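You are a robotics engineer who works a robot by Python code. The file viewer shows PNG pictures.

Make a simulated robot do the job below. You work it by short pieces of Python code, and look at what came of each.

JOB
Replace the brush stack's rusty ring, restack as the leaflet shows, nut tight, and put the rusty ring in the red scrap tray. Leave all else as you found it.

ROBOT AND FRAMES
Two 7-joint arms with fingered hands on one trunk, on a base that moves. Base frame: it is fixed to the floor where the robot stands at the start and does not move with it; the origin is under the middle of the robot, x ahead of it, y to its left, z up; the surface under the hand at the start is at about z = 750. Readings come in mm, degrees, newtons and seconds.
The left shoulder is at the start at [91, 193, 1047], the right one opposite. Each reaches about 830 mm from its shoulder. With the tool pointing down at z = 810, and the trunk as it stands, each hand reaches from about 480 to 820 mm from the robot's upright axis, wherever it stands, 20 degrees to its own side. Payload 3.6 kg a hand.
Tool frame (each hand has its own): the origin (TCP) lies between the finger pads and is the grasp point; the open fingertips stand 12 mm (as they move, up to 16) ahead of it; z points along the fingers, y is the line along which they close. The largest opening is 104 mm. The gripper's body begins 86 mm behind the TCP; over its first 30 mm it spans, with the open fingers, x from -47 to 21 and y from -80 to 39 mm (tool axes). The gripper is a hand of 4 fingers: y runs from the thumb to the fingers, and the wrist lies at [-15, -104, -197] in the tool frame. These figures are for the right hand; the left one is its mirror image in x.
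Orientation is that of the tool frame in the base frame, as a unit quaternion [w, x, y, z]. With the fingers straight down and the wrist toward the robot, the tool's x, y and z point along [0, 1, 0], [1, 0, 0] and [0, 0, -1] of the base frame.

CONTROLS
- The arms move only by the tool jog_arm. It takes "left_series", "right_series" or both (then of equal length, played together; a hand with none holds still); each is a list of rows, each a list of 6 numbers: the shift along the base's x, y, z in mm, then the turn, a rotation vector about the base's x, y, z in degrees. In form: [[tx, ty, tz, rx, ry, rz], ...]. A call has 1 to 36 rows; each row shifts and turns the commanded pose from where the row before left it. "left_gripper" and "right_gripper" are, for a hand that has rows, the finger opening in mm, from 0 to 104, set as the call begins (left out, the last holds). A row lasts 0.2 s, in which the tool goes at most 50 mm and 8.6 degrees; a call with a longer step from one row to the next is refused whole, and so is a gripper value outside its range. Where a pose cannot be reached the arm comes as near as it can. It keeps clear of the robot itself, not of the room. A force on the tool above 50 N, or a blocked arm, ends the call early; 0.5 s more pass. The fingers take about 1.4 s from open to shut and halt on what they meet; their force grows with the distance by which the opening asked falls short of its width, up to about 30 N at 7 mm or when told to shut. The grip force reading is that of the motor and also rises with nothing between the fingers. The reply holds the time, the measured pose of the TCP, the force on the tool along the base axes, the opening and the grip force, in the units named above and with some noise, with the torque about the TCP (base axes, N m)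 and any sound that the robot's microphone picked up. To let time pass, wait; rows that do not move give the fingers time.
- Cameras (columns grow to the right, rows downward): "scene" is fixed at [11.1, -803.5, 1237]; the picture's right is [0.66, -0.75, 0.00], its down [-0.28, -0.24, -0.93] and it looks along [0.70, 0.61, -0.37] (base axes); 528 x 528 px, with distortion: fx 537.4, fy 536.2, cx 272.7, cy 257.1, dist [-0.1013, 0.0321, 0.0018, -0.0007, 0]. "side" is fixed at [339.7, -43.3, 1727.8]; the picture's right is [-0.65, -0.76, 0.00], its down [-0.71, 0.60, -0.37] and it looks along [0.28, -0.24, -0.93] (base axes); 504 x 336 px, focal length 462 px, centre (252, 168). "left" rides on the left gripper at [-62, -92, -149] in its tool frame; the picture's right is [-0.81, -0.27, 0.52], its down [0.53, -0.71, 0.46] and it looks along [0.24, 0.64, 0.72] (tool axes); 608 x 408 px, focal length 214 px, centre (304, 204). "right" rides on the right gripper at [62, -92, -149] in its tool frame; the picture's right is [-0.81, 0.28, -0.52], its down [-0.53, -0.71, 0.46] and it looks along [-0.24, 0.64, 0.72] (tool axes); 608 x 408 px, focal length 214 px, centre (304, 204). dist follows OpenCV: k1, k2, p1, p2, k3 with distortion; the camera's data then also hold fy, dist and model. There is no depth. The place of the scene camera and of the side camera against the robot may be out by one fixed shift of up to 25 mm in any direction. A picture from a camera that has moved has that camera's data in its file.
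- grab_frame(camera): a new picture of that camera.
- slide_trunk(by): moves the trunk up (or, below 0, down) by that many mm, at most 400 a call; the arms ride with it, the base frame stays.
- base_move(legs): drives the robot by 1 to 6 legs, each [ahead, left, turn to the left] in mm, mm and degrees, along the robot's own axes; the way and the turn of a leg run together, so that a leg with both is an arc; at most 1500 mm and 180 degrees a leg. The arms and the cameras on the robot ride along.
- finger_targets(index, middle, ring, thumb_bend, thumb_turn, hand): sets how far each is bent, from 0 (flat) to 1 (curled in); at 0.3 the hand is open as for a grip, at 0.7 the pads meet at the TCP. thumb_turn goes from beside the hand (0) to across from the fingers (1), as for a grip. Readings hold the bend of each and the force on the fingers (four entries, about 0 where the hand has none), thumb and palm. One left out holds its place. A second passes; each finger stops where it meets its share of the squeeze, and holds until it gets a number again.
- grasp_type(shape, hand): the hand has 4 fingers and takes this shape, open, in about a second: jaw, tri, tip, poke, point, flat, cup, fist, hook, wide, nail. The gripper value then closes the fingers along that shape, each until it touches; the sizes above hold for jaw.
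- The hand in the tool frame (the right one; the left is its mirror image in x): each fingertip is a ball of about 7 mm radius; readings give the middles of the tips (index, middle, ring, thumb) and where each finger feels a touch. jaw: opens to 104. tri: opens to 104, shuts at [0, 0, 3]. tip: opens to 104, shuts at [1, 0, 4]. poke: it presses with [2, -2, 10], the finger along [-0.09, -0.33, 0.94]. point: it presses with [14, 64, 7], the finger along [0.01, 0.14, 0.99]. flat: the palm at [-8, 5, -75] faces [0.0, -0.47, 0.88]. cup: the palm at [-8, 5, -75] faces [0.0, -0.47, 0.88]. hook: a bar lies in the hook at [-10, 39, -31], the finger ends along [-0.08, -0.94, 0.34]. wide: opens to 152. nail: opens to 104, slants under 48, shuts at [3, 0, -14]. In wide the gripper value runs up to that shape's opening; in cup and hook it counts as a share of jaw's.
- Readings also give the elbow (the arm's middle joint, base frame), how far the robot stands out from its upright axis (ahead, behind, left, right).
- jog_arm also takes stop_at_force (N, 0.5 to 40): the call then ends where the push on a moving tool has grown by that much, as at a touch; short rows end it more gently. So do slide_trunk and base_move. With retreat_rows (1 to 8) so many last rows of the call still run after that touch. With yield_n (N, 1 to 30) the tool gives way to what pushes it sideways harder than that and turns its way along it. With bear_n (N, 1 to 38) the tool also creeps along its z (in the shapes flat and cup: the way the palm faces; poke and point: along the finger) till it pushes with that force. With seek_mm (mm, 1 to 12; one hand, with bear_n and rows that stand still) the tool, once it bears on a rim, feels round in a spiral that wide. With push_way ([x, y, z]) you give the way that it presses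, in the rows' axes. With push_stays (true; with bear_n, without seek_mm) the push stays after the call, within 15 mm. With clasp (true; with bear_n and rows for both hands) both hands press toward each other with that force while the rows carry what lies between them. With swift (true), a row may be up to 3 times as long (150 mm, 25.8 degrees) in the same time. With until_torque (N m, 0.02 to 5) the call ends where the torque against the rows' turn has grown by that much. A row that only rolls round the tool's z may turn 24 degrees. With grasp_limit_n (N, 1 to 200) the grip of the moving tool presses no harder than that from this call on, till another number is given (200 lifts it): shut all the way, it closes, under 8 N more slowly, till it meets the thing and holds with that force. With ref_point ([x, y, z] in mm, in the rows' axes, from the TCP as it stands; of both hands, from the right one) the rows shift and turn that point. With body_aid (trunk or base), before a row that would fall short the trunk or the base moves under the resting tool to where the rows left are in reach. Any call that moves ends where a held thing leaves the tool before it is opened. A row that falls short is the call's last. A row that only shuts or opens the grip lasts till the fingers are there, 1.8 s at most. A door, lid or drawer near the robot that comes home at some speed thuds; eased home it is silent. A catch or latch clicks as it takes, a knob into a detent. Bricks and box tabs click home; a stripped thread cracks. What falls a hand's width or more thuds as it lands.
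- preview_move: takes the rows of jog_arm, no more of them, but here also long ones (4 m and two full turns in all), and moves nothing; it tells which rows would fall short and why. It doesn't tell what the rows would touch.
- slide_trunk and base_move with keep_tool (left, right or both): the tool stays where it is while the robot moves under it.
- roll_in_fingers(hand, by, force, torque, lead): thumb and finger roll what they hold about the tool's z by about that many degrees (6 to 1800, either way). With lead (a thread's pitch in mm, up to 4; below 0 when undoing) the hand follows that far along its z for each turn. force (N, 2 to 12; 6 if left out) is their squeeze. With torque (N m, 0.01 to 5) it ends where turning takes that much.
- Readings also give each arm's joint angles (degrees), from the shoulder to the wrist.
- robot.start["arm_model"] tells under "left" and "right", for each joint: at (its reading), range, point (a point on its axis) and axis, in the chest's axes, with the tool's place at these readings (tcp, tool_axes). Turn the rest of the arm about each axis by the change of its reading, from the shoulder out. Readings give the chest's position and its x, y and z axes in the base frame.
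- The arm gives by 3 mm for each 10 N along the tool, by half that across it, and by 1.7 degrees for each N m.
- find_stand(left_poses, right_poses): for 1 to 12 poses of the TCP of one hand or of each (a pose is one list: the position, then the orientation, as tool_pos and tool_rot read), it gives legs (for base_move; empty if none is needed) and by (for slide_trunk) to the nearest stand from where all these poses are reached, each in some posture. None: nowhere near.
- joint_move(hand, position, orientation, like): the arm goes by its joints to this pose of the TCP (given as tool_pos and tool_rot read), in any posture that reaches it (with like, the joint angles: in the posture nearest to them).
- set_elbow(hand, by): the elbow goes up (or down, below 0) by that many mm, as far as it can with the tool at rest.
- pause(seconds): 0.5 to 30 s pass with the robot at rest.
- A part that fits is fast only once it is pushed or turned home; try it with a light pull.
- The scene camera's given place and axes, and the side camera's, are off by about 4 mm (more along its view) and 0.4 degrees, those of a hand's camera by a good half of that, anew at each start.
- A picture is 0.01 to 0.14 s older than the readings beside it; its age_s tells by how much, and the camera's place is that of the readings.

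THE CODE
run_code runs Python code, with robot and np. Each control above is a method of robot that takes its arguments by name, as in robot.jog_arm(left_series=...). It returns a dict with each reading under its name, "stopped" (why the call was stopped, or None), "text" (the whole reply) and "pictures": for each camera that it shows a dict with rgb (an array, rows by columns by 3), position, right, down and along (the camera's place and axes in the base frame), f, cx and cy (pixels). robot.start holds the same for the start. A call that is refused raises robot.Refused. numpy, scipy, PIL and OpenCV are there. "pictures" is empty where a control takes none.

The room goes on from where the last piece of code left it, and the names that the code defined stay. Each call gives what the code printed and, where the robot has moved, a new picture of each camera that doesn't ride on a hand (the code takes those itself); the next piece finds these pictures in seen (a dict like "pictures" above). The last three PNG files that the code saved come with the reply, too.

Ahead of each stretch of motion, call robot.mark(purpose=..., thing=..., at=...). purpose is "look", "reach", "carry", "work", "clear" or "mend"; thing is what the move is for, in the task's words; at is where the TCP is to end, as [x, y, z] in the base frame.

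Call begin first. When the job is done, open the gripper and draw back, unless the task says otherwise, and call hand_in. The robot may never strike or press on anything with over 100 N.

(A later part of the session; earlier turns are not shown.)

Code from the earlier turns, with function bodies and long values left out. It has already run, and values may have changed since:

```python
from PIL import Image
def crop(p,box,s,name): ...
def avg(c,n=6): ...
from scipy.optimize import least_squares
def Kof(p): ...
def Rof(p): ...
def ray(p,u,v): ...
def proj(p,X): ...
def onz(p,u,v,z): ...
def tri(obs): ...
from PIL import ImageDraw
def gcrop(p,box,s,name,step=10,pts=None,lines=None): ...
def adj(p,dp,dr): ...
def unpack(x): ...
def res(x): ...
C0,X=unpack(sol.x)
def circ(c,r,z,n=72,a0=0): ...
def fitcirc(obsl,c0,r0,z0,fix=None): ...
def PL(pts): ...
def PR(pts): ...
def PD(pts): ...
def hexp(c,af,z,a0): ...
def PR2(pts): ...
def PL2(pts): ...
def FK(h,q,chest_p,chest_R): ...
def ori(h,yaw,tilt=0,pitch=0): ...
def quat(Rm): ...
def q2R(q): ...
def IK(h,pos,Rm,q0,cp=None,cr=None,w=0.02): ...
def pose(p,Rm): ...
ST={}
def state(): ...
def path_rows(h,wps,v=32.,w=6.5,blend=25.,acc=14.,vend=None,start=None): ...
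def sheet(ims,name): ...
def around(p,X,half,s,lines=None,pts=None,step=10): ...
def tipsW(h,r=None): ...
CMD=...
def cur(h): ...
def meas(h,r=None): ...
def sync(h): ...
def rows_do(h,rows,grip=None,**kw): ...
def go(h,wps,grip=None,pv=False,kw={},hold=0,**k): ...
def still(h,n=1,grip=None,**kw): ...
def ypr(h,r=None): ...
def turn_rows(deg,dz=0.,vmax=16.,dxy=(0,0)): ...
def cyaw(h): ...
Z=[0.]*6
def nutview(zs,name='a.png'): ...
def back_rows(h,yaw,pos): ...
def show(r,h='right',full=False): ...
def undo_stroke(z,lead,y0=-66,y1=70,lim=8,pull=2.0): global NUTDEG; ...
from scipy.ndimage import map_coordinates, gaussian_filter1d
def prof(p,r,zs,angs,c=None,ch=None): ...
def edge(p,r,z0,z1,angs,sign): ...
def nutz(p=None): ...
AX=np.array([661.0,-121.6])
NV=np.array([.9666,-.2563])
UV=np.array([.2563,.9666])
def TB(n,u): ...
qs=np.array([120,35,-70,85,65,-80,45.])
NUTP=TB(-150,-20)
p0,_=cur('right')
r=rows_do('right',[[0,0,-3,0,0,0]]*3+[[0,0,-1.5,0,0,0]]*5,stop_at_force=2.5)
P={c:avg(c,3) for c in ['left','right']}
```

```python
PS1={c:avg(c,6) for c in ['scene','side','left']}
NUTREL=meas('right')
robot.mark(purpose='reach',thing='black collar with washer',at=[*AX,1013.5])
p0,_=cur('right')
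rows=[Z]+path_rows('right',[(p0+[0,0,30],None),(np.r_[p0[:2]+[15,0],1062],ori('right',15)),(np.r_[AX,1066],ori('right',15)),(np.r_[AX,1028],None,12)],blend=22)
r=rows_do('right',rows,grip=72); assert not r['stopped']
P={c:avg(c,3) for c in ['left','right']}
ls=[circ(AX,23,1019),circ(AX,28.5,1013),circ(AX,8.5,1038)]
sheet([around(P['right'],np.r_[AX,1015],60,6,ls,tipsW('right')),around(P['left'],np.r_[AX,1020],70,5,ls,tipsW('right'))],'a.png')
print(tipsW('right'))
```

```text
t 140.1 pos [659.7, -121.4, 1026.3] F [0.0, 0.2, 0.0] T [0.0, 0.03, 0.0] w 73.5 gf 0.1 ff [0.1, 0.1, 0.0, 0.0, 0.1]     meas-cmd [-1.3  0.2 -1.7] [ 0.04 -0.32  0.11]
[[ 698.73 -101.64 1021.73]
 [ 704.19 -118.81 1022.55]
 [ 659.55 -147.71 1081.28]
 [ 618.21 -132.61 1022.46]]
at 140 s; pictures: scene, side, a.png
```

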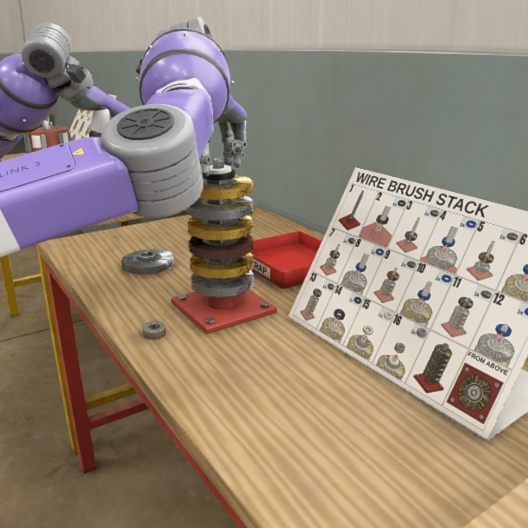

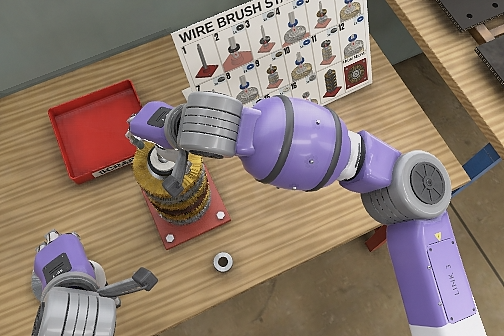

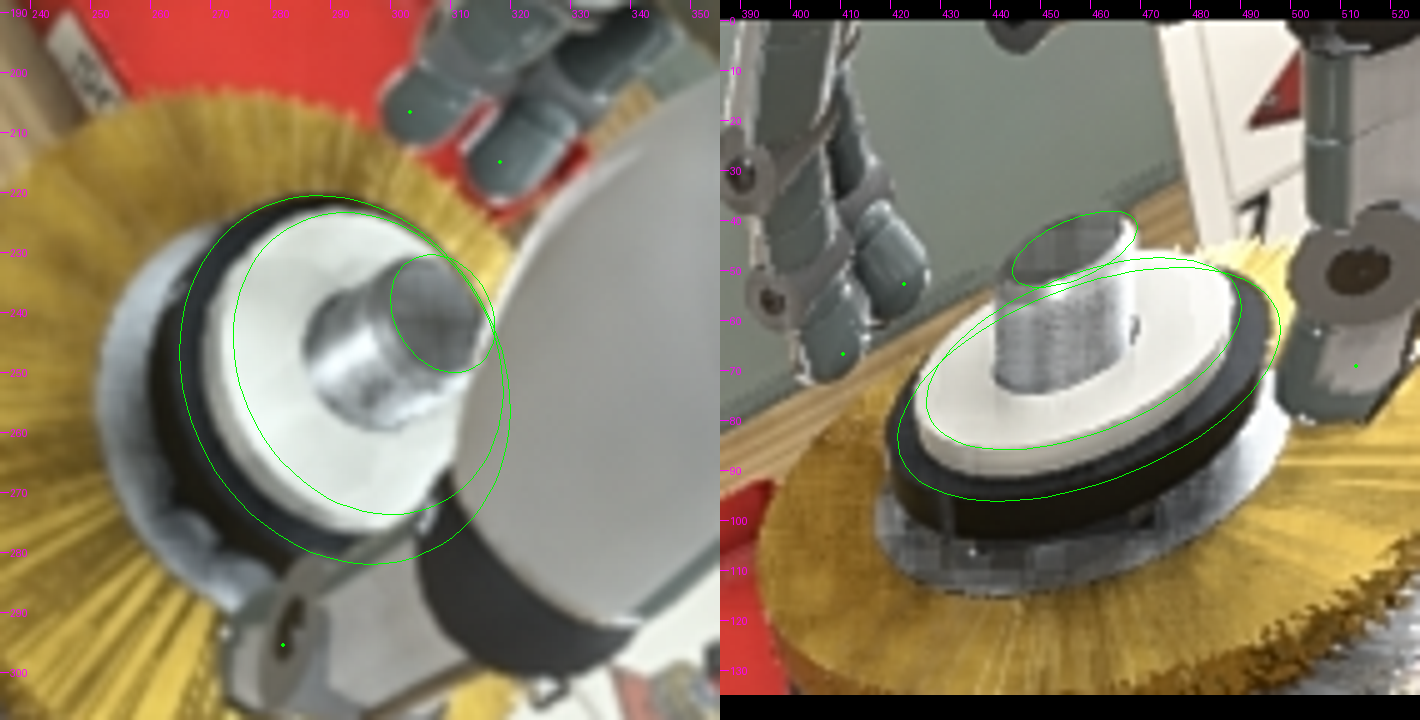

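```python
sync('right')
r=go('right',[(np.r_[AX+[0.3,0.4],1012.8],None,7)],grip=66); assert not r['stopped']
r=still('right',1,grip=0,grasp_limit_n=8); print(tipsW('right'),r['right_fingertips'])
P={c:avg(c,3) for c in ['left','right']}
sheet([around(P['right'],np.r_[AX,1015],60,6,None,tipsW('right')),around(P['left'],np.r_[AX,1020],70,5,None,tipsW('right'))],'a.png')
```

```text
t 141.0 pos [661.7, -121.7, 1015.1] F [-1.1, 1.0, 0.1] T [-0.01, 0.02, -0.01] w 66.6 gf 0.1 ff [0.1, 0.0, 0.0, 0.0, 0.0]     meas-cmd [ 0.4 -0.5  2.3] [0. 0. 0.]
t 142.3 pos [661.8, -121.7, 1015.2] F [-0.3, -0.3, -0.1] T [0.01, 0.02, 0.0] w 51.3 gf 7.8 ff [2.4, 2.5, 0.1, 5.0, 0.0]     meas-cmd [ 0.5 -0.5  2.4] [0. 0. 0.]
[[ 689.18 -106.43 1012.16]
 [ 692.01 -122.25 1011.57]
 [ 661.64 -148.42 1071.88]
 [ 624.47 -131.47 1012.28]] [[7.6, 30.4, 3.2], [-8.4, 29.0, 3.8], [-25.8, -6.8, -56.7], [0.3, -38.6, 2.7]]
at 142 s; pictures: scene, side, a.png
```

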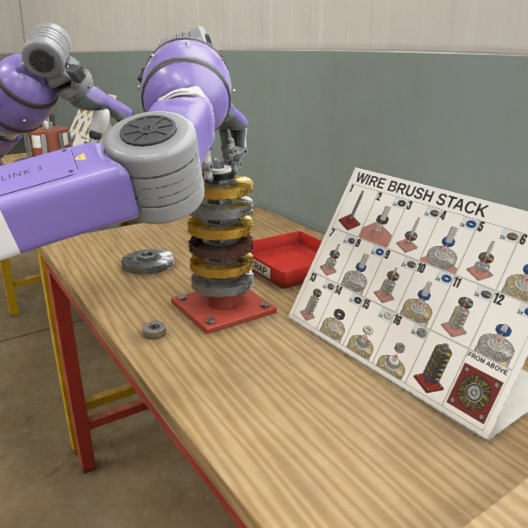

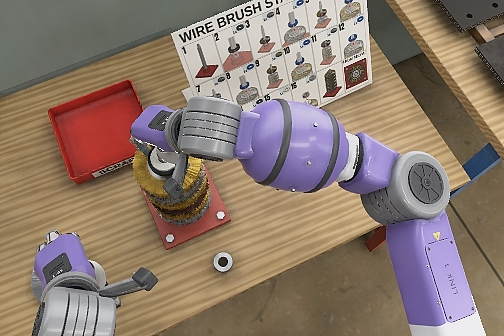

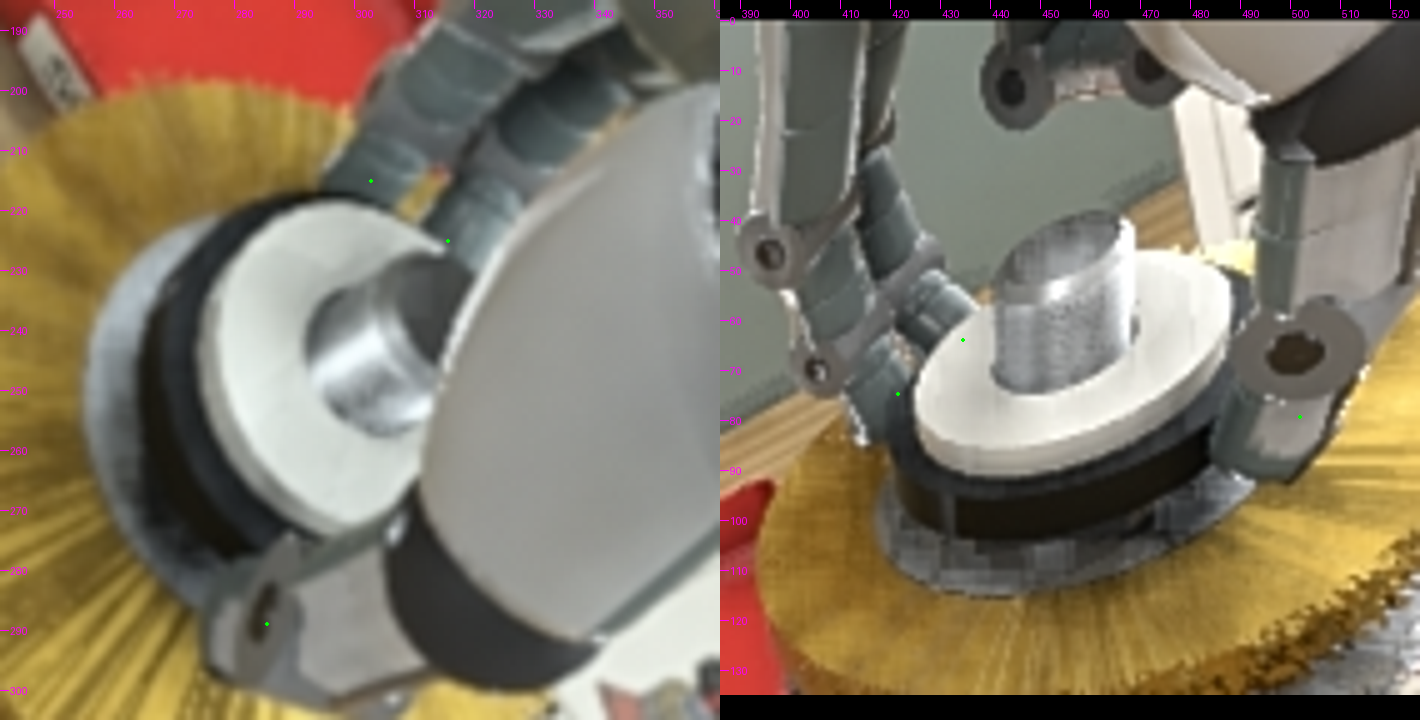

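```python
CMD['right'][0]=np.array([662.6,-121.4,1014.5])
r=rows_do('right',[Z,[-1.2,-0.1,-1.8,0,0,0],[-1.2,-0.1,-1.7,0,0,0]],grip=60); assert not r['stopped']
r=still('right',1,grip=0,grasp_limit_n=8); print(tipsW('right'),r['right_fingertips'])
COLGRIP=(cur('right'),meas('right'),r['right_fingertips'])
COLP=TB(-150,-105)
robot.mark(purpose='carry',thing='black collar with washer',at=[*COLP,760])
p0,_=cur('right')
r=go('right',[(p0+[0,0,44],None,9)],kw=dict(stop_at_force=7),vend=6); assert not r['stopped']
P={c:avg(c,3) for c in ['left','right']}
sheet([around(P['right'],np.r_[AX,1050],60,6,None,tipsW('right')),around(P['left'],np.r_[AX,1020],70,5,None,tipsW('right'))],'a.png')
```

```text
t 143.9 pos [659.9, -121.2, 1011.0] F [0.6, 0.7, 0.3] T [0.03, -0.01, 0.01] w 60.5 gf 0.1 ff [0.1, 0.0, 0.0, 0.1, 0.1]     meas-cmd [-0.3  0.4  0. ] [ 0.   -0.   -0.16]
t 144.8 pos [659.8, -121.1, 1011.0] F [-0.9, 0.2, -0.3] T [-0.03, 0.01, 0.0] w 51.9 gf 8.3 ff [2.1, 1.9, 0.1, 4.4, 0.0]     meas-cmd [-0.4  0.5  0. ] [0. 0. 0.]
[[ 687.92 -103.56 1007.27]
 [ 693.42 -121.24 1008.09]
 [ 658.89 -146.58 1068.18]
 [ 625.7  -129.38 1007.5 ]] [[9.6, 31.7, 3.9], [-8.9, 32.4, 3.1], [-24.4, -7.2, -57.2], [0.9, -35.1, 3.3]]
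t 147.0 pos [660.9, -122.6, 1055.0] F [-0.6, 0.3, -2.4] T [0.0, -0.01, 0.02] w 49.9 gf 8.2 ff [4.1, 3.6, 0.1, 7.7, 0.0]     meas-cmd [ 0.7 -1.   0. ] [-0.09  0.07 -0.  ]
at 147 s; pictures: scene, side, a.png
```

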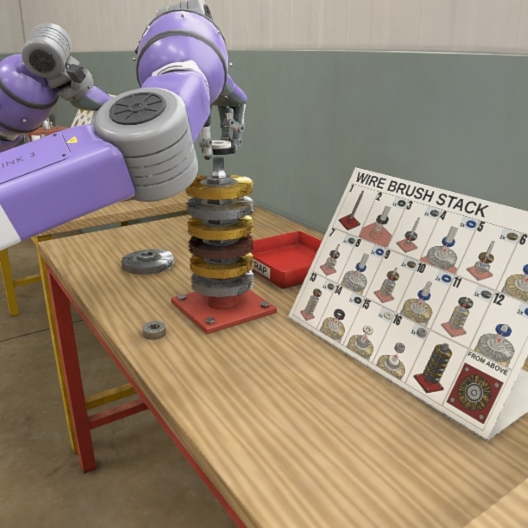

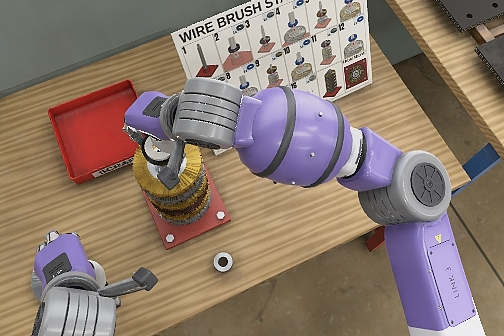

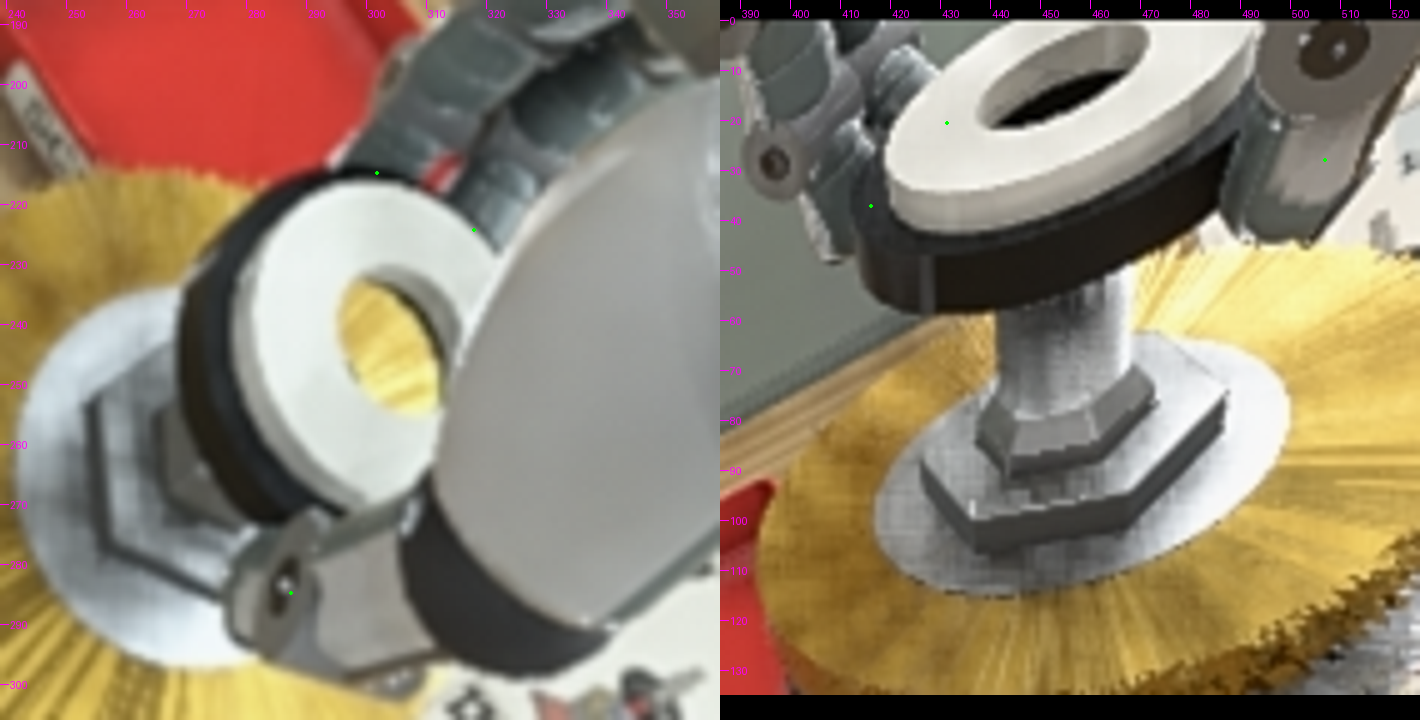

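```python
r=go('right',[(np.r_[AX+[-25,-8],1060],None),(np.r_[COLP,1035],None),(np.r_[COLP,772],None)],pv=True,blend=35,acc=10); assert not r['stopped']
r=rows_do('right',[[0,0,-3,0,0,0]]*2+[[0,0,-1.5,0,0,0]]*6,stop_at_force=3); print(r['stopped'],tipsW('right'))
PS2={c:avg(c,6) for c in ['scene','side','left','right']}
sheet([around(PS2['left'],np.r_[AX,1010],50,9),around(PS2['side'],np.r_[AX,1025],25,12)],'a.png')
sheet([around(PS2['right'],np.r_[COLP,760],60,6),around(PS2['scene'],np.r_[AX,1020],36,10)],'b.png')
```

```text
17 rows; every row is in reach
t 150.9 pos [488.8, -183.6, 770.0] F [-1.1, -0.8, -1.4] T [-0.01, -0.02, 0.01] w 49.0 gf 8.1 ff [3.1, 4.3, 0.0, 7.5, 0.0]     meas-cmd [-0.3   1.05 -2.  ] [-0.09  0.07 -0.  ]
t 152.8 pos [488.8, -183.6, 762.6] F [-0.8, -0.7, 0.6] T [-0.01, 0.06, -0.02] w 49.0 gf 8.3 ff [3.4, 4.5, 0.0, 9.4, 0.0] ["stopped in row 7 (right hand): the force on the tool changed by as much as was asked; the commanded pose now lies on the row's line, as far along as the tool got"]    meas-cmd [0. 0. 0.] [0. 0. 0.]
stopped in row 7 (right hand): the force on the tool changed by as much as was asked; the commanded pose now lies on the row's line, as far along as the tool got [[ 517.58 -166.2   758.31]
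 [ 522.49 -183.62  758.85]
 [ 491.99 -208.71  828.94]
 [ 454.8  -192.68  759.76]]
at 153 s; pictures: scene, side, a.png, b.png
```

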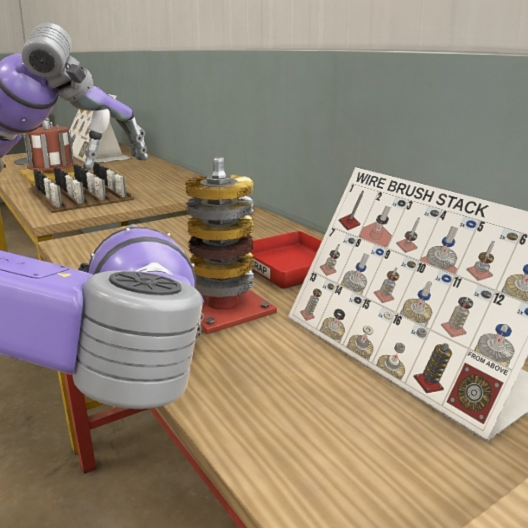

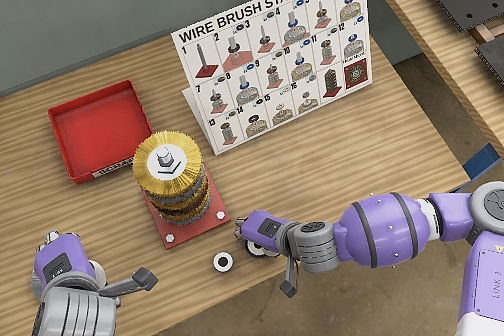

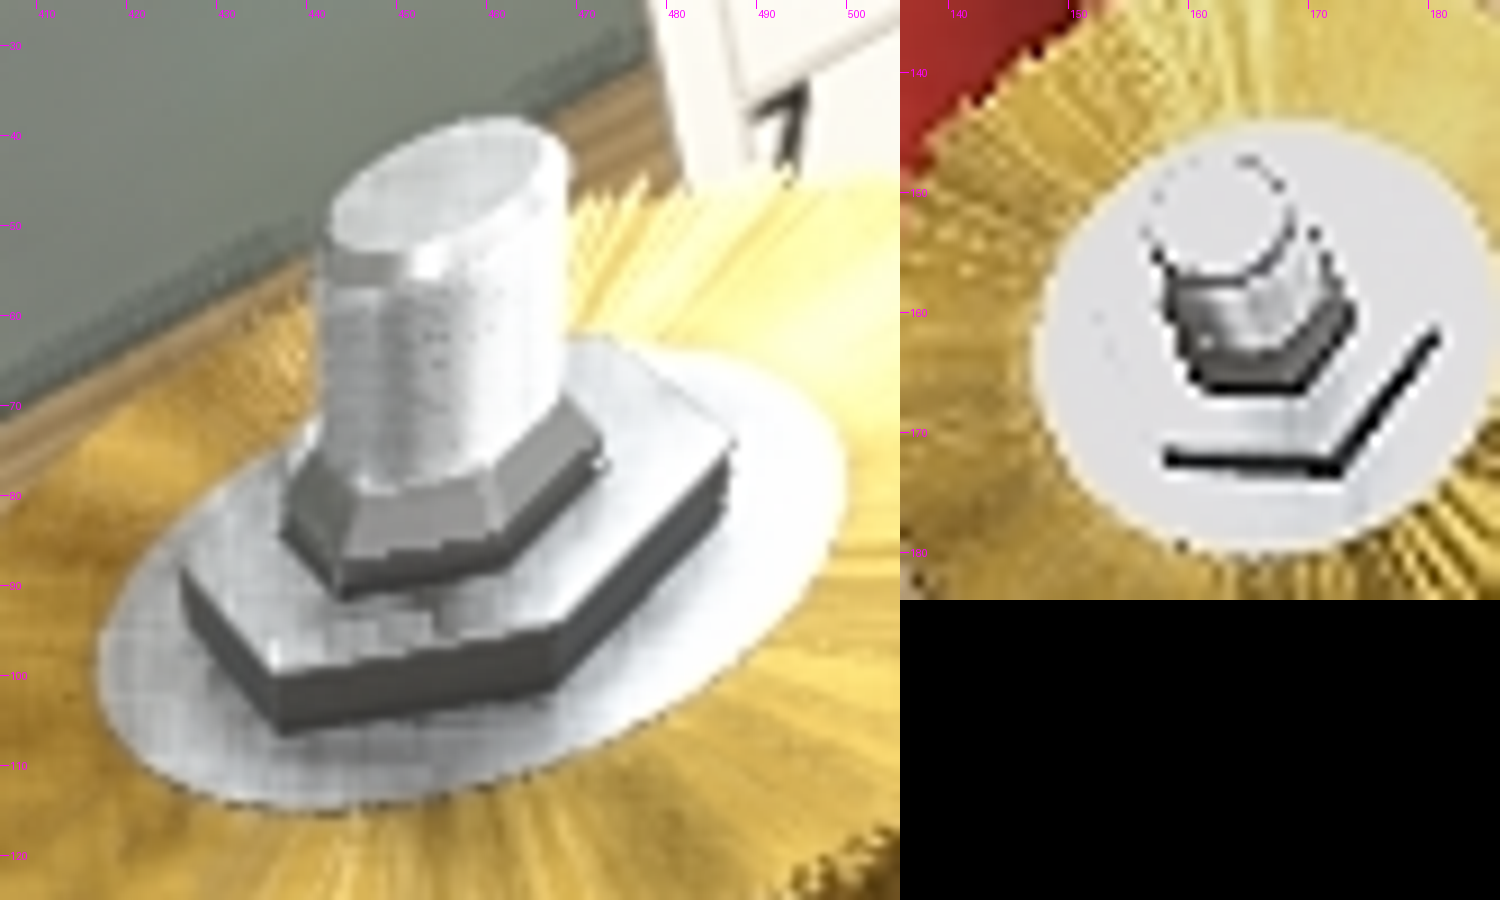

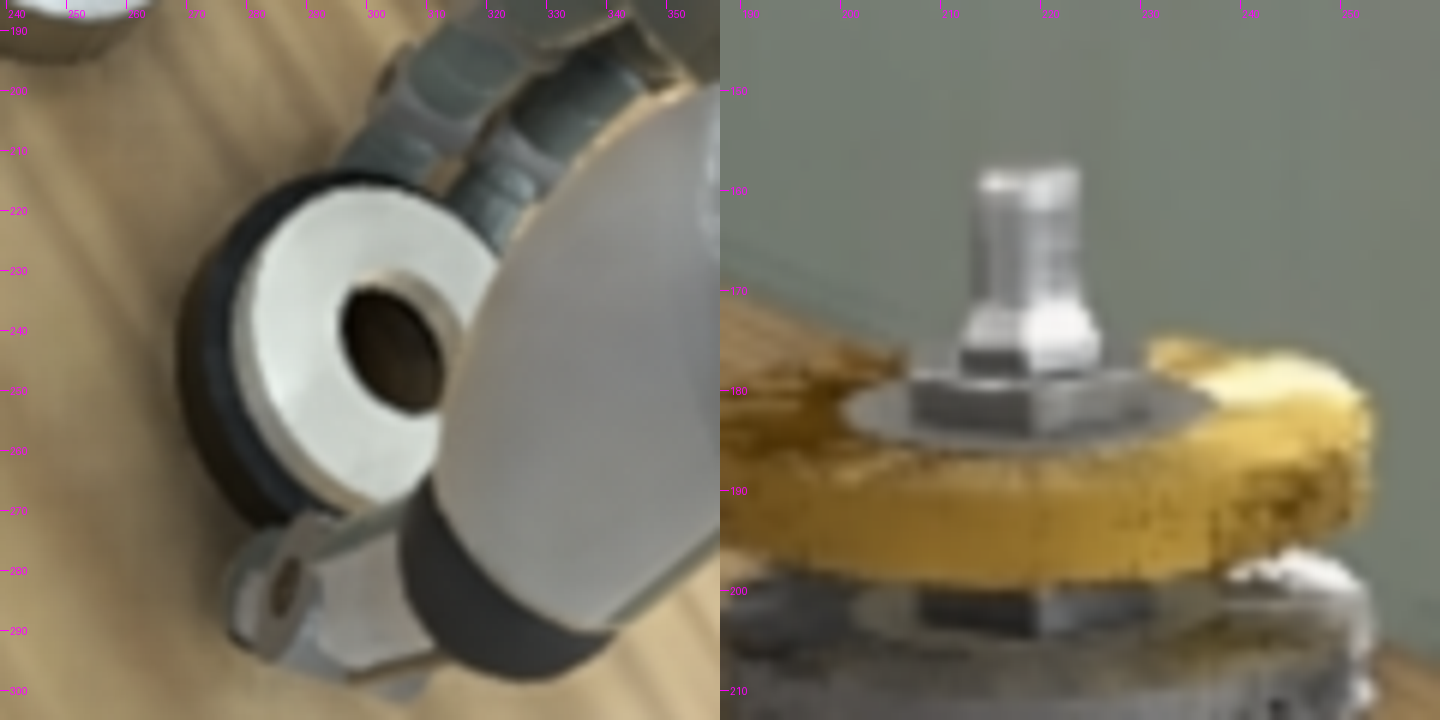

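```python
pL=PS2['left']
def UVL(x,y): return 406+x/9,25+y/9
def fithex(obs,x0,fixc=None):
    # obs: (p,u,v); unknown cx,cy,R,z,a0
    def f(x):
        c=x[:2]; H=circ(c,x[2],x[3],6,x[4])[:6]; r=[]
        for p,u,v in obs:
            d=proj(p,H)-[u,v]; r+=list(d[np.argmin(np.hypot(*d.T))])
        if fixc is not None: r+=list(10*(c-fixc))
        return r
    s=least_squares(f,x0); return np.round(s.x,2),np.round(np.abs(s.fun).max(),2)
cL=np.array([661.8,-121.0])
print('hub top',fithex([(pL,*UVL(*q)) for q in [(180,565),(278,675),(563,625),(738,440),(605,336)]],[*cL,25,1003,45],cL))
print('hub bot',fithex([(pL,*UVL(*q)) for q in [(281,737),(553,688),(725,510)]],[*cL,25,995,45],cL))
print('cham low',fithex([(pL,*UVL(*q)) for q in [(281,520),(340,562),(500,537),(602,442)]],[*cL,13,1006,45],cL))
print('cham top',fithex([(pL,*UVL(*q)) for q in [(328,455),(358,490),(478,475),(568,398)]],[*cL,11,1012,45],cL))
print('disc',fitcirc([(pL,*UVL(*q)) for q in [(97,660),(130,750),(220,803),(350,815),(500,785),(650,720),(770,630),(845,500),(820,405),(740,362)]],cL,33,994,fix=cL))
print('top',fitcirc([(pL,*UVL(*q)) for q in [(328,222),(350,248),(400,250),(470,228),(530,180),(540,140),(490,118),(410,138),(350,185)]],cL,8,1038,fix=cL))
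# ring heights from the calibrated scene camera
sc=dict(C0['scene']); sc['rgb']=PS2['scene']['rgb']
a0=np.degrees(np.arctan2(*(sc['position'][:2]-AX)[::-1]))
zs=np.arange(780,1010,0.25)
import matplotlib; matplotlib.use('Agg'); import matplotlib.pyplot as plt
fig,ax=plt.subplots(figsize=(14,5))
for ch,col in enumerate('rgb'): ax.plot(zs,prof(sc,57,zs,a0+np.arange(-25,5,1.),ch=ch),col)
ax.set_xticks(np.arange(780,1010,10)); ax.grid(); fig.savefig('a.png')
```

```text
hub top (array([ 661.81, -120.98,   24.18, 1003.95,   47.34]), np.float64(0.52))
hub bot (array([ 661.81, -120.99,   23.88,  996.07,   46.28]), np.float64(0.73))
cham low (array([ 661.82, -120.97,   13.63, 1007.75,   45.37]), np.float64(1.52))
cham top (array([ 661.81, -120.99,   10.23, 1013.76,   41.59]), np.float64(1.15))
disc (array([ 661.8 , -121.  ,   33.31,  995.17]), array([ 0.6,  0.1,  0.5,  0.6, -0. , -0.5, -0.7, -0.6,  0. , -0. ]))
top (array([ 661.8 , -121.  ,    8.4 , 1038.63]), array([ 0.5,  0.3,  0.2,  0.2, -0.6, -1. , -0.3,  0.6,  0.1]))
Traceback (most recent call last):
  File "code34", line 24, in <module>
    import matplotlib; matplotlib.use('Agg'); import matplotlib.pyplot as plt
    ^^^^^^^^^^^^^^^^^
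ModuleNotFoundError: No module named 'matplotlib'
at 153 s; pictures: none, as the robot has not moved
```

```python
zs=np.arange(780,1010,0.5)
rows_=[]
for a in a0+np.arange(-60,61,1.):
    rows_.append(np.stack([prof(sc,57,zs,[a],ch=ch) for ch in range(3)],-1))
U=np.array(rows_).transpose(1,0,2)[::-1].clip(0,255).astype(np.uint8)
im=Image.fromarray(U).resize((121*4,len(zs)*2),Image.BICUBIC); d=ImageDraw.Draw(im)
for z in range(780,1010,10): y=(1009.5-z)*4; d.line([(0,y),(30,y)],fill=(0,255,0)); d.text((32,y-5),str(z),fill=(0,255,0))
im.save('a.png')
pr=np.array(rows_)[45:70].mean(0)
g=np.linalg.norm(gaussian_filter1d(pr,2,axis=0,order=1),axis=1)
from scipy.signal import find_peaks
print([(zs[i],round(g[i],1)) for i in find_peaks(g,height=2)[0]])
```

```text
[(np.float64(800.0), np.float64(8.3)), (np.float64(817.0), np.float64(3.4)), (np.float64(822.0), np.float64(2.1)), (np.float64(833.0), np.float64(4.7)), (np.float64(836.5), np.float64(10.9)), (np.float64(853.0), np.float64(4.3)), (np.float64(859.0), np.float64(2.3)), (np.float64(862.0), np.float64(3.4)), (np.float64(864.5), np.float64(2.7)), (np.float64(868.0), np.float64(2.6)), (np.float64(872.5), np.float64(2.6)), (np.float64(889.5), np.float64(2.9)), (np.float64(898.5), np.float64(3.5)), (np.float64(909.0), np.float64(12.0)), (np.float64(925.5), np.float64(8.1)), (np.float64(933.0), np.float64(3.0)), (np.float64(937.0), np.float64(3.7)), (np.float64(945.0), np.float64(9.7)), (np.float64(961.5), np.float64(4.1)), (np.float64(972.5), np.float64(4.5)), (np.float64(981.0), np.float64(11.2)), (np.float64(997.5), np.float64(5.1)), (np.float64(1003.0), np.float64(6.4)), (np.float64(1007.0), np.float64(5.8))]
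at 153 s; pictures: a.png
```

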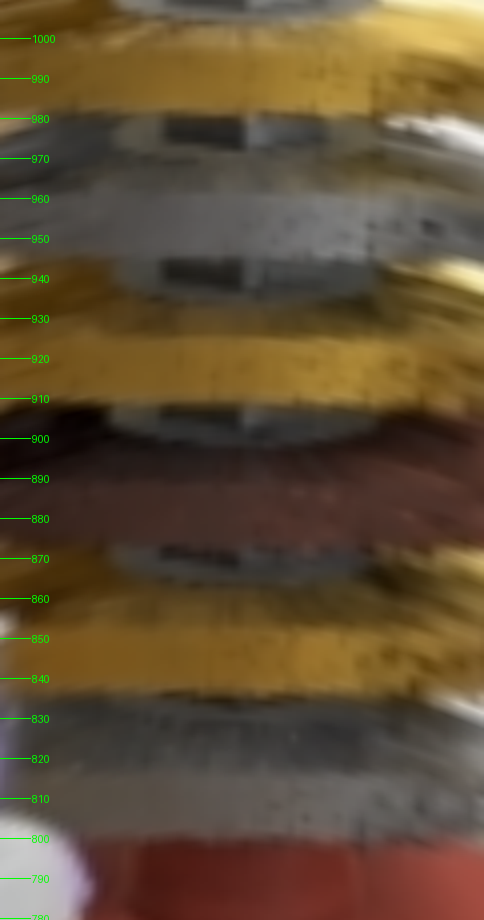

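```python
COLREL=meas('right')
robot.mark(purpose='reach',thing='top brass ring',at=[*AX,989])
p0,_=cur('right')
r=rows_do('right',[Z]+path_rows('right',[(p0+[0,0,25],None,14),(np.r_[p0[:2]+[15,0],1040],None)],blend=10),grip=66); assert not r['stopped']
r=robot.grasp_type(shape='wide',hand='right'); show(r); print(r['right_fingertips'],r['right_bend'])
def tcp_for(h,center,Rm,off):
    # TCP so that the tool-frame point off lies at center
    return np.array(center,float)-Rm@np.array(off,float)
AXR=np.array([660.0,-121.6])
Rm=ori('right',15)
g=tcp_for('right',np.r_[AXR,988],Rm,[-4,-1,0])
r=go('right',[(np.r_[p0[:2]+[40,10],1062],Rm),(np.r_[g[:2],1064],None),(np.r_[g[:2],1012],None,14)],grip=136,blend=20); assert not r['stopped']
print(r['right_fingertips'],r['right_bend']); print(tipsW('right'))
P={c:avg(c,3) for c in ['left','right']}
ls=[circ(AX,58,995.5)]
sheet([around(P['right'],np.r_[AX,1000],90,4,ls,tipsW('right')),around(P['left'],np.r_[AX,1000],100,3.6,ls,tipsW('right'))],'a.png')
```

```text
t 156.6 pos [502.7, -182.8, 1038.0] F [-0.6, 0.1, -0.6] T [0.0, 0.01, 0.0] w 69.0 gf 0.1 ff [0.0, 0.0, 0.0, 0.0, 0.1]     meas-cmd [-1.1  0.8 -2. ] [0.16 0.02 0.  ]
t 157.5 pos [502.7, -183.0, 1037.8] F [0.2, 0.7, 0.2] T [-0.02, 0.0, -0.03] w 151.1 gf 0.0 ff [0.0, 0.0, 0.0, 0.1, 0.1]  [[5.7, 82.2, -14.2], [-10.8, 81.8, -11.6], [-26.9, 74.3, -12.2], [-0.8, -83.8, -16.4]] [0.15, 0.17, 0.19, 0.0, 1.0]
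t 160.2 pos [659.3, -119.5, 1011.1] F [0.5, 0.0, -0.4] T [0.0, 0.0, 0.02] w 136.1 gf 0.0 ff [0.0, 0.1, 0.1, 0.1, 0.0]     meas-cmd [-0.63 -2.02 -0.9 ] [-0.03 -0.41  0.11]
[[6.4, 73.9, -8.7], [-10.4, 74.5, -5.4], [-26.3, 75.6, -9.8], [-0.2, -76.3, -8.1]] [0.21, 0.21, 0.19, 0.0, 1.0]
[[ 728.91  -94.05 1020.29]
 [ 733.89 -110.11 1017.03]
 [ 739.07 -125.17 1021.48]
 [ 585.64 -139.58 1018.68]]
at 160 s; pictures: scene, side, a.png
```

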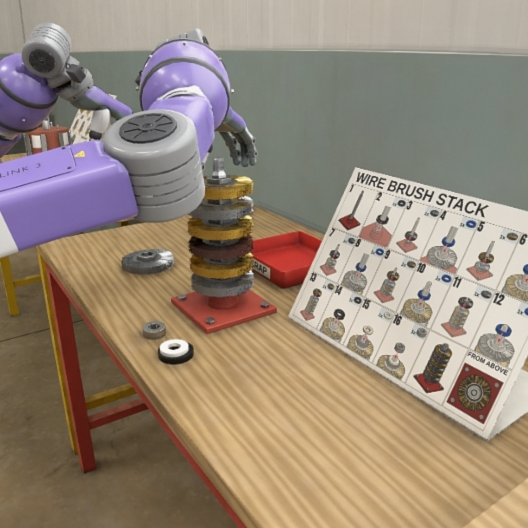

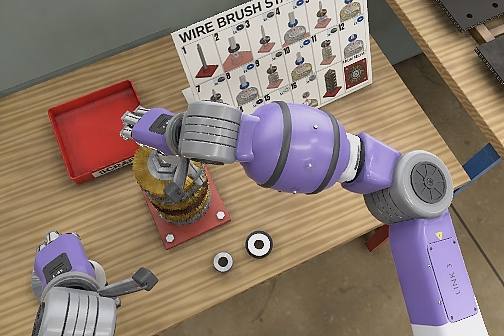

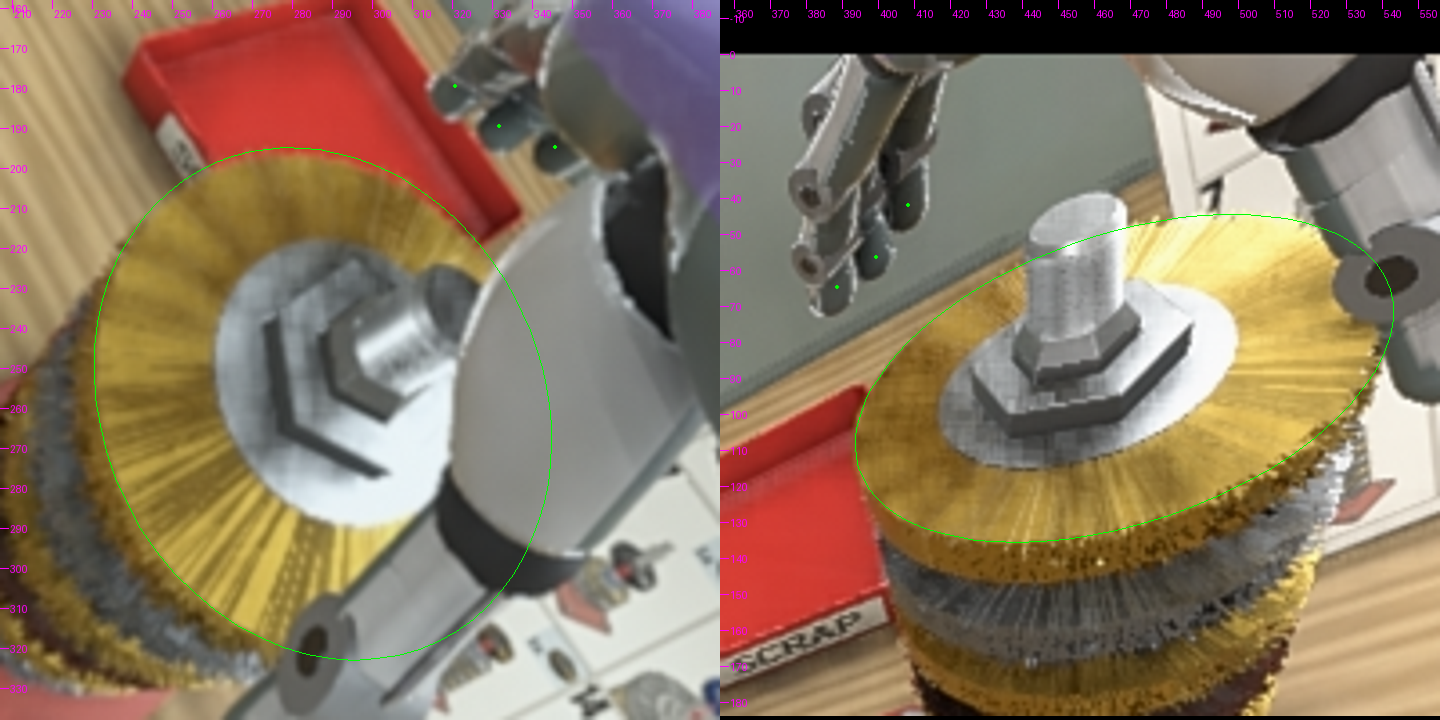

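```python
CMD['right'][0]=CMD['right'][0]+[-0.5,-0.7,-1.0]
r=go('right',[(np.r_[g[:2],986.5],None,10)],grip=130); assert not r['stopped']
r=still('right',1,grip=0,grasp_limit_n=14); print(tipsW('right'),r['right_fingertips'],r['right_bend'])
G13=(cur('right'),meas('right'),r['right_fingertips'])
R13P=TB(-5,-165)
robot.mark(purpose='carry',thing='top brass ring',at=[*R13P,758])
p0,_=cur('right')
r=go('right',[(p0+[0,0,72],None,10)],kw=dict(stop_at_force=14),vend=6); assert not r['stopped']
print(r['right_fingertips'])
P={c:avg(c,3) for c in ['left','right','scene']}
sheet([around(P['right'],np.r_[AX,1060],90,4,None,tipsW('right')),around(P['left'],np.r_[AX,1000],100,3.6,None,tipsW('right'))],'a.png')
gcrop(P['scene'],(170,100,280,240),7,'b.png')
```

```text
t 161.3 pos [659.9, -119.5, 985.8] F [-2.1, 0.2, 0.9] T [-0.02, 0.05, -0.04] w 131.1 gf 0.0 ff [0.0, 0.1, 0.0, 2.2, 0.0]     meas-cmd [-0.03 -2.02 -0.7 ] [-0.05 -0.25 -0.05]
t 162.8 pos [662.4, -117.5, 986.8] F [3.6, 0.8, 3.0] T [0.02, -0.04, -0.02] w 116.8 gf 5.1 ff [6.8, 0.8, 0.9, 5.3, 0.0]     meas-cmd [ 2.47 -0.02  0.3 ] [ 0.25 -0.62 -0.05]
[[ 722.11  -95.34  987.14]
 [ 722.04 -112.74  983.17]
 [ 721.89 -130.59  986.99]
 [ 593.76 -134.7   990.68]] [[6.0, 63.4, 0.4], [-10.8, 58.8, 4.3], [-28.0, 54.1, 0.4], [1.1, -70.7, -4.7]] [0.27, 0.31, 0.35, 0.02, 1.0]
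t 164.6 pos [661.1, -117.9, 1011.4] F [1.1, 0.1, 2.3] T [0.04, -0.12, -0.01] w 84.3 gf 14.0 ff [1.8, 0.0, 0.0, 0.0, 0.0] ['stopped in row 4 (right hand): the held thing left the tool; the commanded pose is now the measured one']    meas-cmd [0. 0. 0.] [0. 0. 0.]
Traceback (most recent call last):
  File "code37", line 9, in <module>
    r=go('right',[(p0+[0,0,72],None,10)],kw=dict(stop_at_force=14),vend=6); assert not r['stopped']
                                                                                   ^^^^^^^^^^^^^^^^
AssertionError
at 165 s; pictures: scene, side
```

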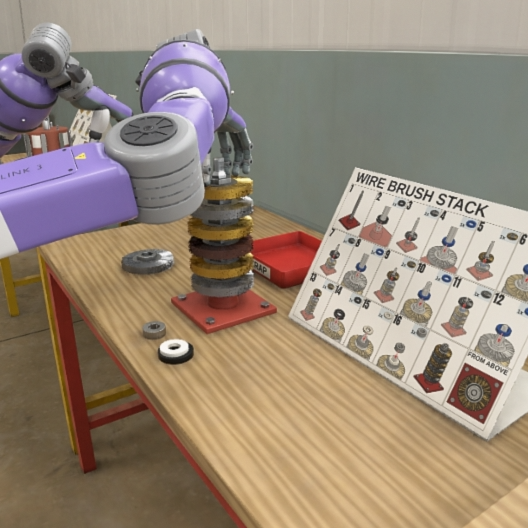

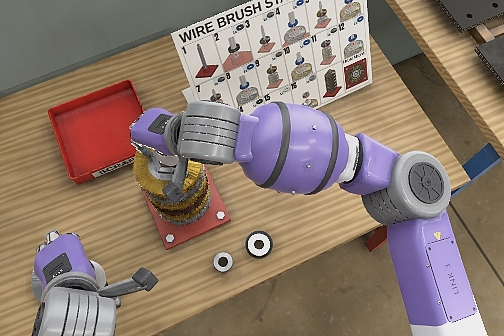

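```python
print(r['text'])
P={c:avg(c,3) for c in ['left','right','scene']}
sheet([around(P['right'],np.r_[AX,1000],90,4,None,tipsW('right')),around(P['left'],np.r_[AX,1000],100,3.6,None,tipsW('right'))],'a.png')
gcrop(P['scene'],(170,100,280,240),7,'b.png')
```

```text
clock: 164.6
left_tool_pos: [578.0, 70.5, 1025.0]
left_tool_rot: [0.001, 0.707, 0.707, 0.0]
left_force: [-0.2, 0.8, 0.3]
left_ft_torque: [0.01, -0.04, -0.01]
left_grip_width: 103.6
left_gripper_force: 0.0
left_shape: jaw
left_bend: [0.3, 0.3, 0.3, 0.3, 0.97]
left_finger forces: [0.2, 0.1, 0.0, 0.1, 0.1, 0.1]
left_fingertips: [[-5.9, 57.3, 3.3], [10.6, 58.8, 4.1], [28.6, 60.1, -0.4], [0.1, -58.5, 2.1]]
left_joint angles: [118.5, 21.1, -46.0, 99.1, 49.6, -114.7, 52.4]
left_elbow: [391.1, 285.0, 1031.8]
right_tool_pos: [661.1, -117.9, 1011.4]
right_tool_rot: [0.003, 0.609, 0.794, 0.004]
right_force: [1.1, 0.1, 2.3]
right_ft_torque: [0.04, -0.12, -0.01]
right_grip_width: 84.3
right_gripper_force: 14.0
right_shape: wide
right_bend: [0.45, 0.43, 0.38, 0.36, 1.0]
right_finger forces: [1.8, 0.0, 0.0, 0.1, 0.0, 0.0]
right_fingertips: [[5.3, 37.0, 6.6], [-10.7, 42.5, 3.7], [-26.1, 49.1, 1.0], [0.3, -44.3, 4.0]]
right_touch: [[8.6, 42.4, 14.5], -, -, -]
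right_joint angles: [135.1, 33.3, -75.0, 79.6, 74.8, -79.3, 31.3]
right_elbow: [361.5, -339.0, 1099.3]
right joints allow a turn about the tool's z of: [100.0, -70.0]
trunk travel left (down, up): [-275.0, 261.0]
robot x, y, heading: [-3.1, 3.5, 0.1]
stands out: [734.0, 288.0, 359.0, 414.0]
chest position: [73.8, 0.9, 1058.8]
chest axes: [[0.8142, 0.0, -0.5806], [0.0, 1.0, 0.0], [0.5806, 0.0, 0.8142]]
stopped in row 4 (right hand): the held thing left the tool; the commanded pose is now the measured one
at 165 s; pictures: a.png, b.png
```

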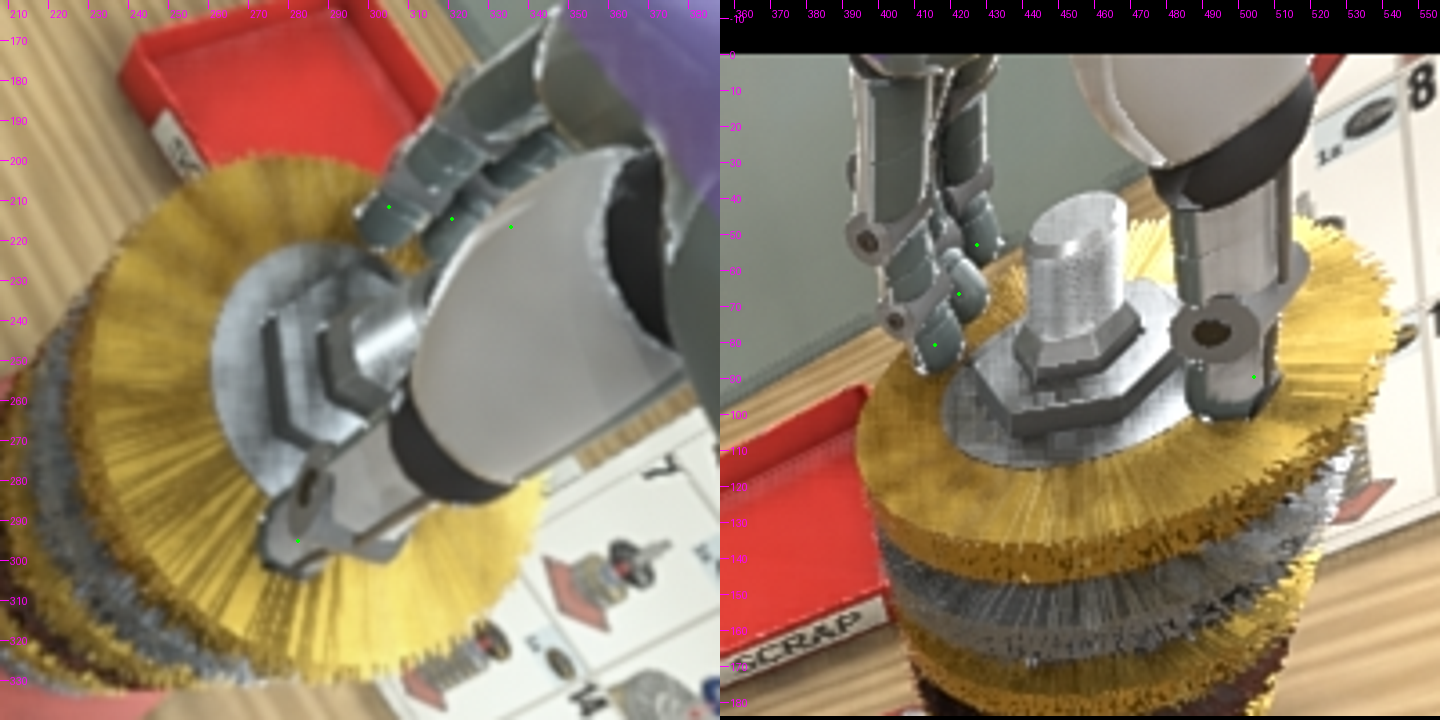

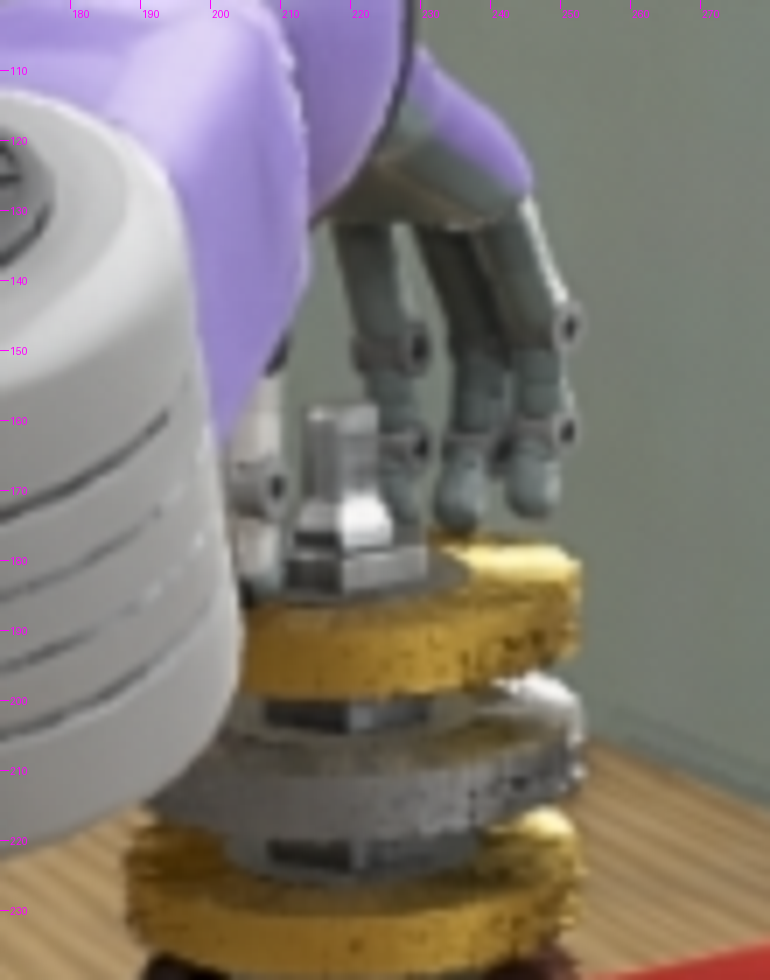

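```python
robot.mark(purpose='mend',thing='top brass ring',at=[657,-119,989])
sync('right')
g=tcp_for('right',np.r_[AXR,988.5],Rm,[-4,3,0]); print(g)
p0,_=cur('right')
r=rows_do('right',[[0,0,4,0,0,0],Z,Z,Z]+path_rows('right',[(np.r_[g[:2],1010],Rm),(g,None,9)],start=(p0+[0,0,4],CMD['right'][1]),blend=3,v=10),grip=135); assert not r['stopped']
print(r['right_fingertips'],r.get('right_touch'))
r=still('right',3,grip=0,grasp_limit_n=200); print(tipsW('right'),r['right_fingertips'],r['right_bend'],r.get('right_touch'))
P={c:avg(c,3) for c in ['left','right','scene']}
sheet([around(P['right'],np.r_[AX,1000],90,4,None,tipsW('right')),around(P['left'],np.r_[AX,1000],100,3.6,None,tipsW('right'))],'a.png')
gcrop(P['scene'],(170,100,280,240),7,'b.png')
```

```text
[ 656.07 -118.51  988.5 ]
t 166.8 pos [655.3, -118.8, 987.1] F [0.7, 0.0, 0.4] T [0.01, -0.02, 0.0] w 135.1 gf 0.0 ff [0.0, 0.0, 0.0, 0.0, 0.1]     meas-cmd [-0.77 -0.29 -1.4 ] [-0.27  0.21 -0.05]
[[6.4, 74.2, -7.2], [-11.6, 74.0, -5.9], [-27.2, 75.1, -10.0], [-1.3, -74.6, -6.9]] None
t 168.7 pos [655.9, -117.8, 988.1] F [-0.1, 2.6, 2.1] T [-0.03, -0.13, -0.03] w 111.3 gf 30.2 ff [15.3, 8.9, 3.9, 28.0, 0.0]     meas-cmd [-0.17  0.71 -0.4 ] [-0.25  0.05 -0.05]
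[[ 711.66  -95.98  986.76]
 [ 716.74 -113.88  984.83]
 [ 718.97 -130.35  987.  ]
 [ 601.21 -128.9   986.2 ]] [[6.7, 59.5, 1.2], [-11.9, 59.8, 3.2], [-28.4, 57.7, 1.1], [3.4, -55.7, 2.0]] [0.32, 0.3, 0.32, 0.38, 0.96] [[6.5, 57.8, -9.0], [-12.1, 58.5, 3.0], [-26.9, 54.8, 1.4], [2.1, -54.9, -5.8]]
at 169 s; pictures: scene, side, a.png, b.png
```

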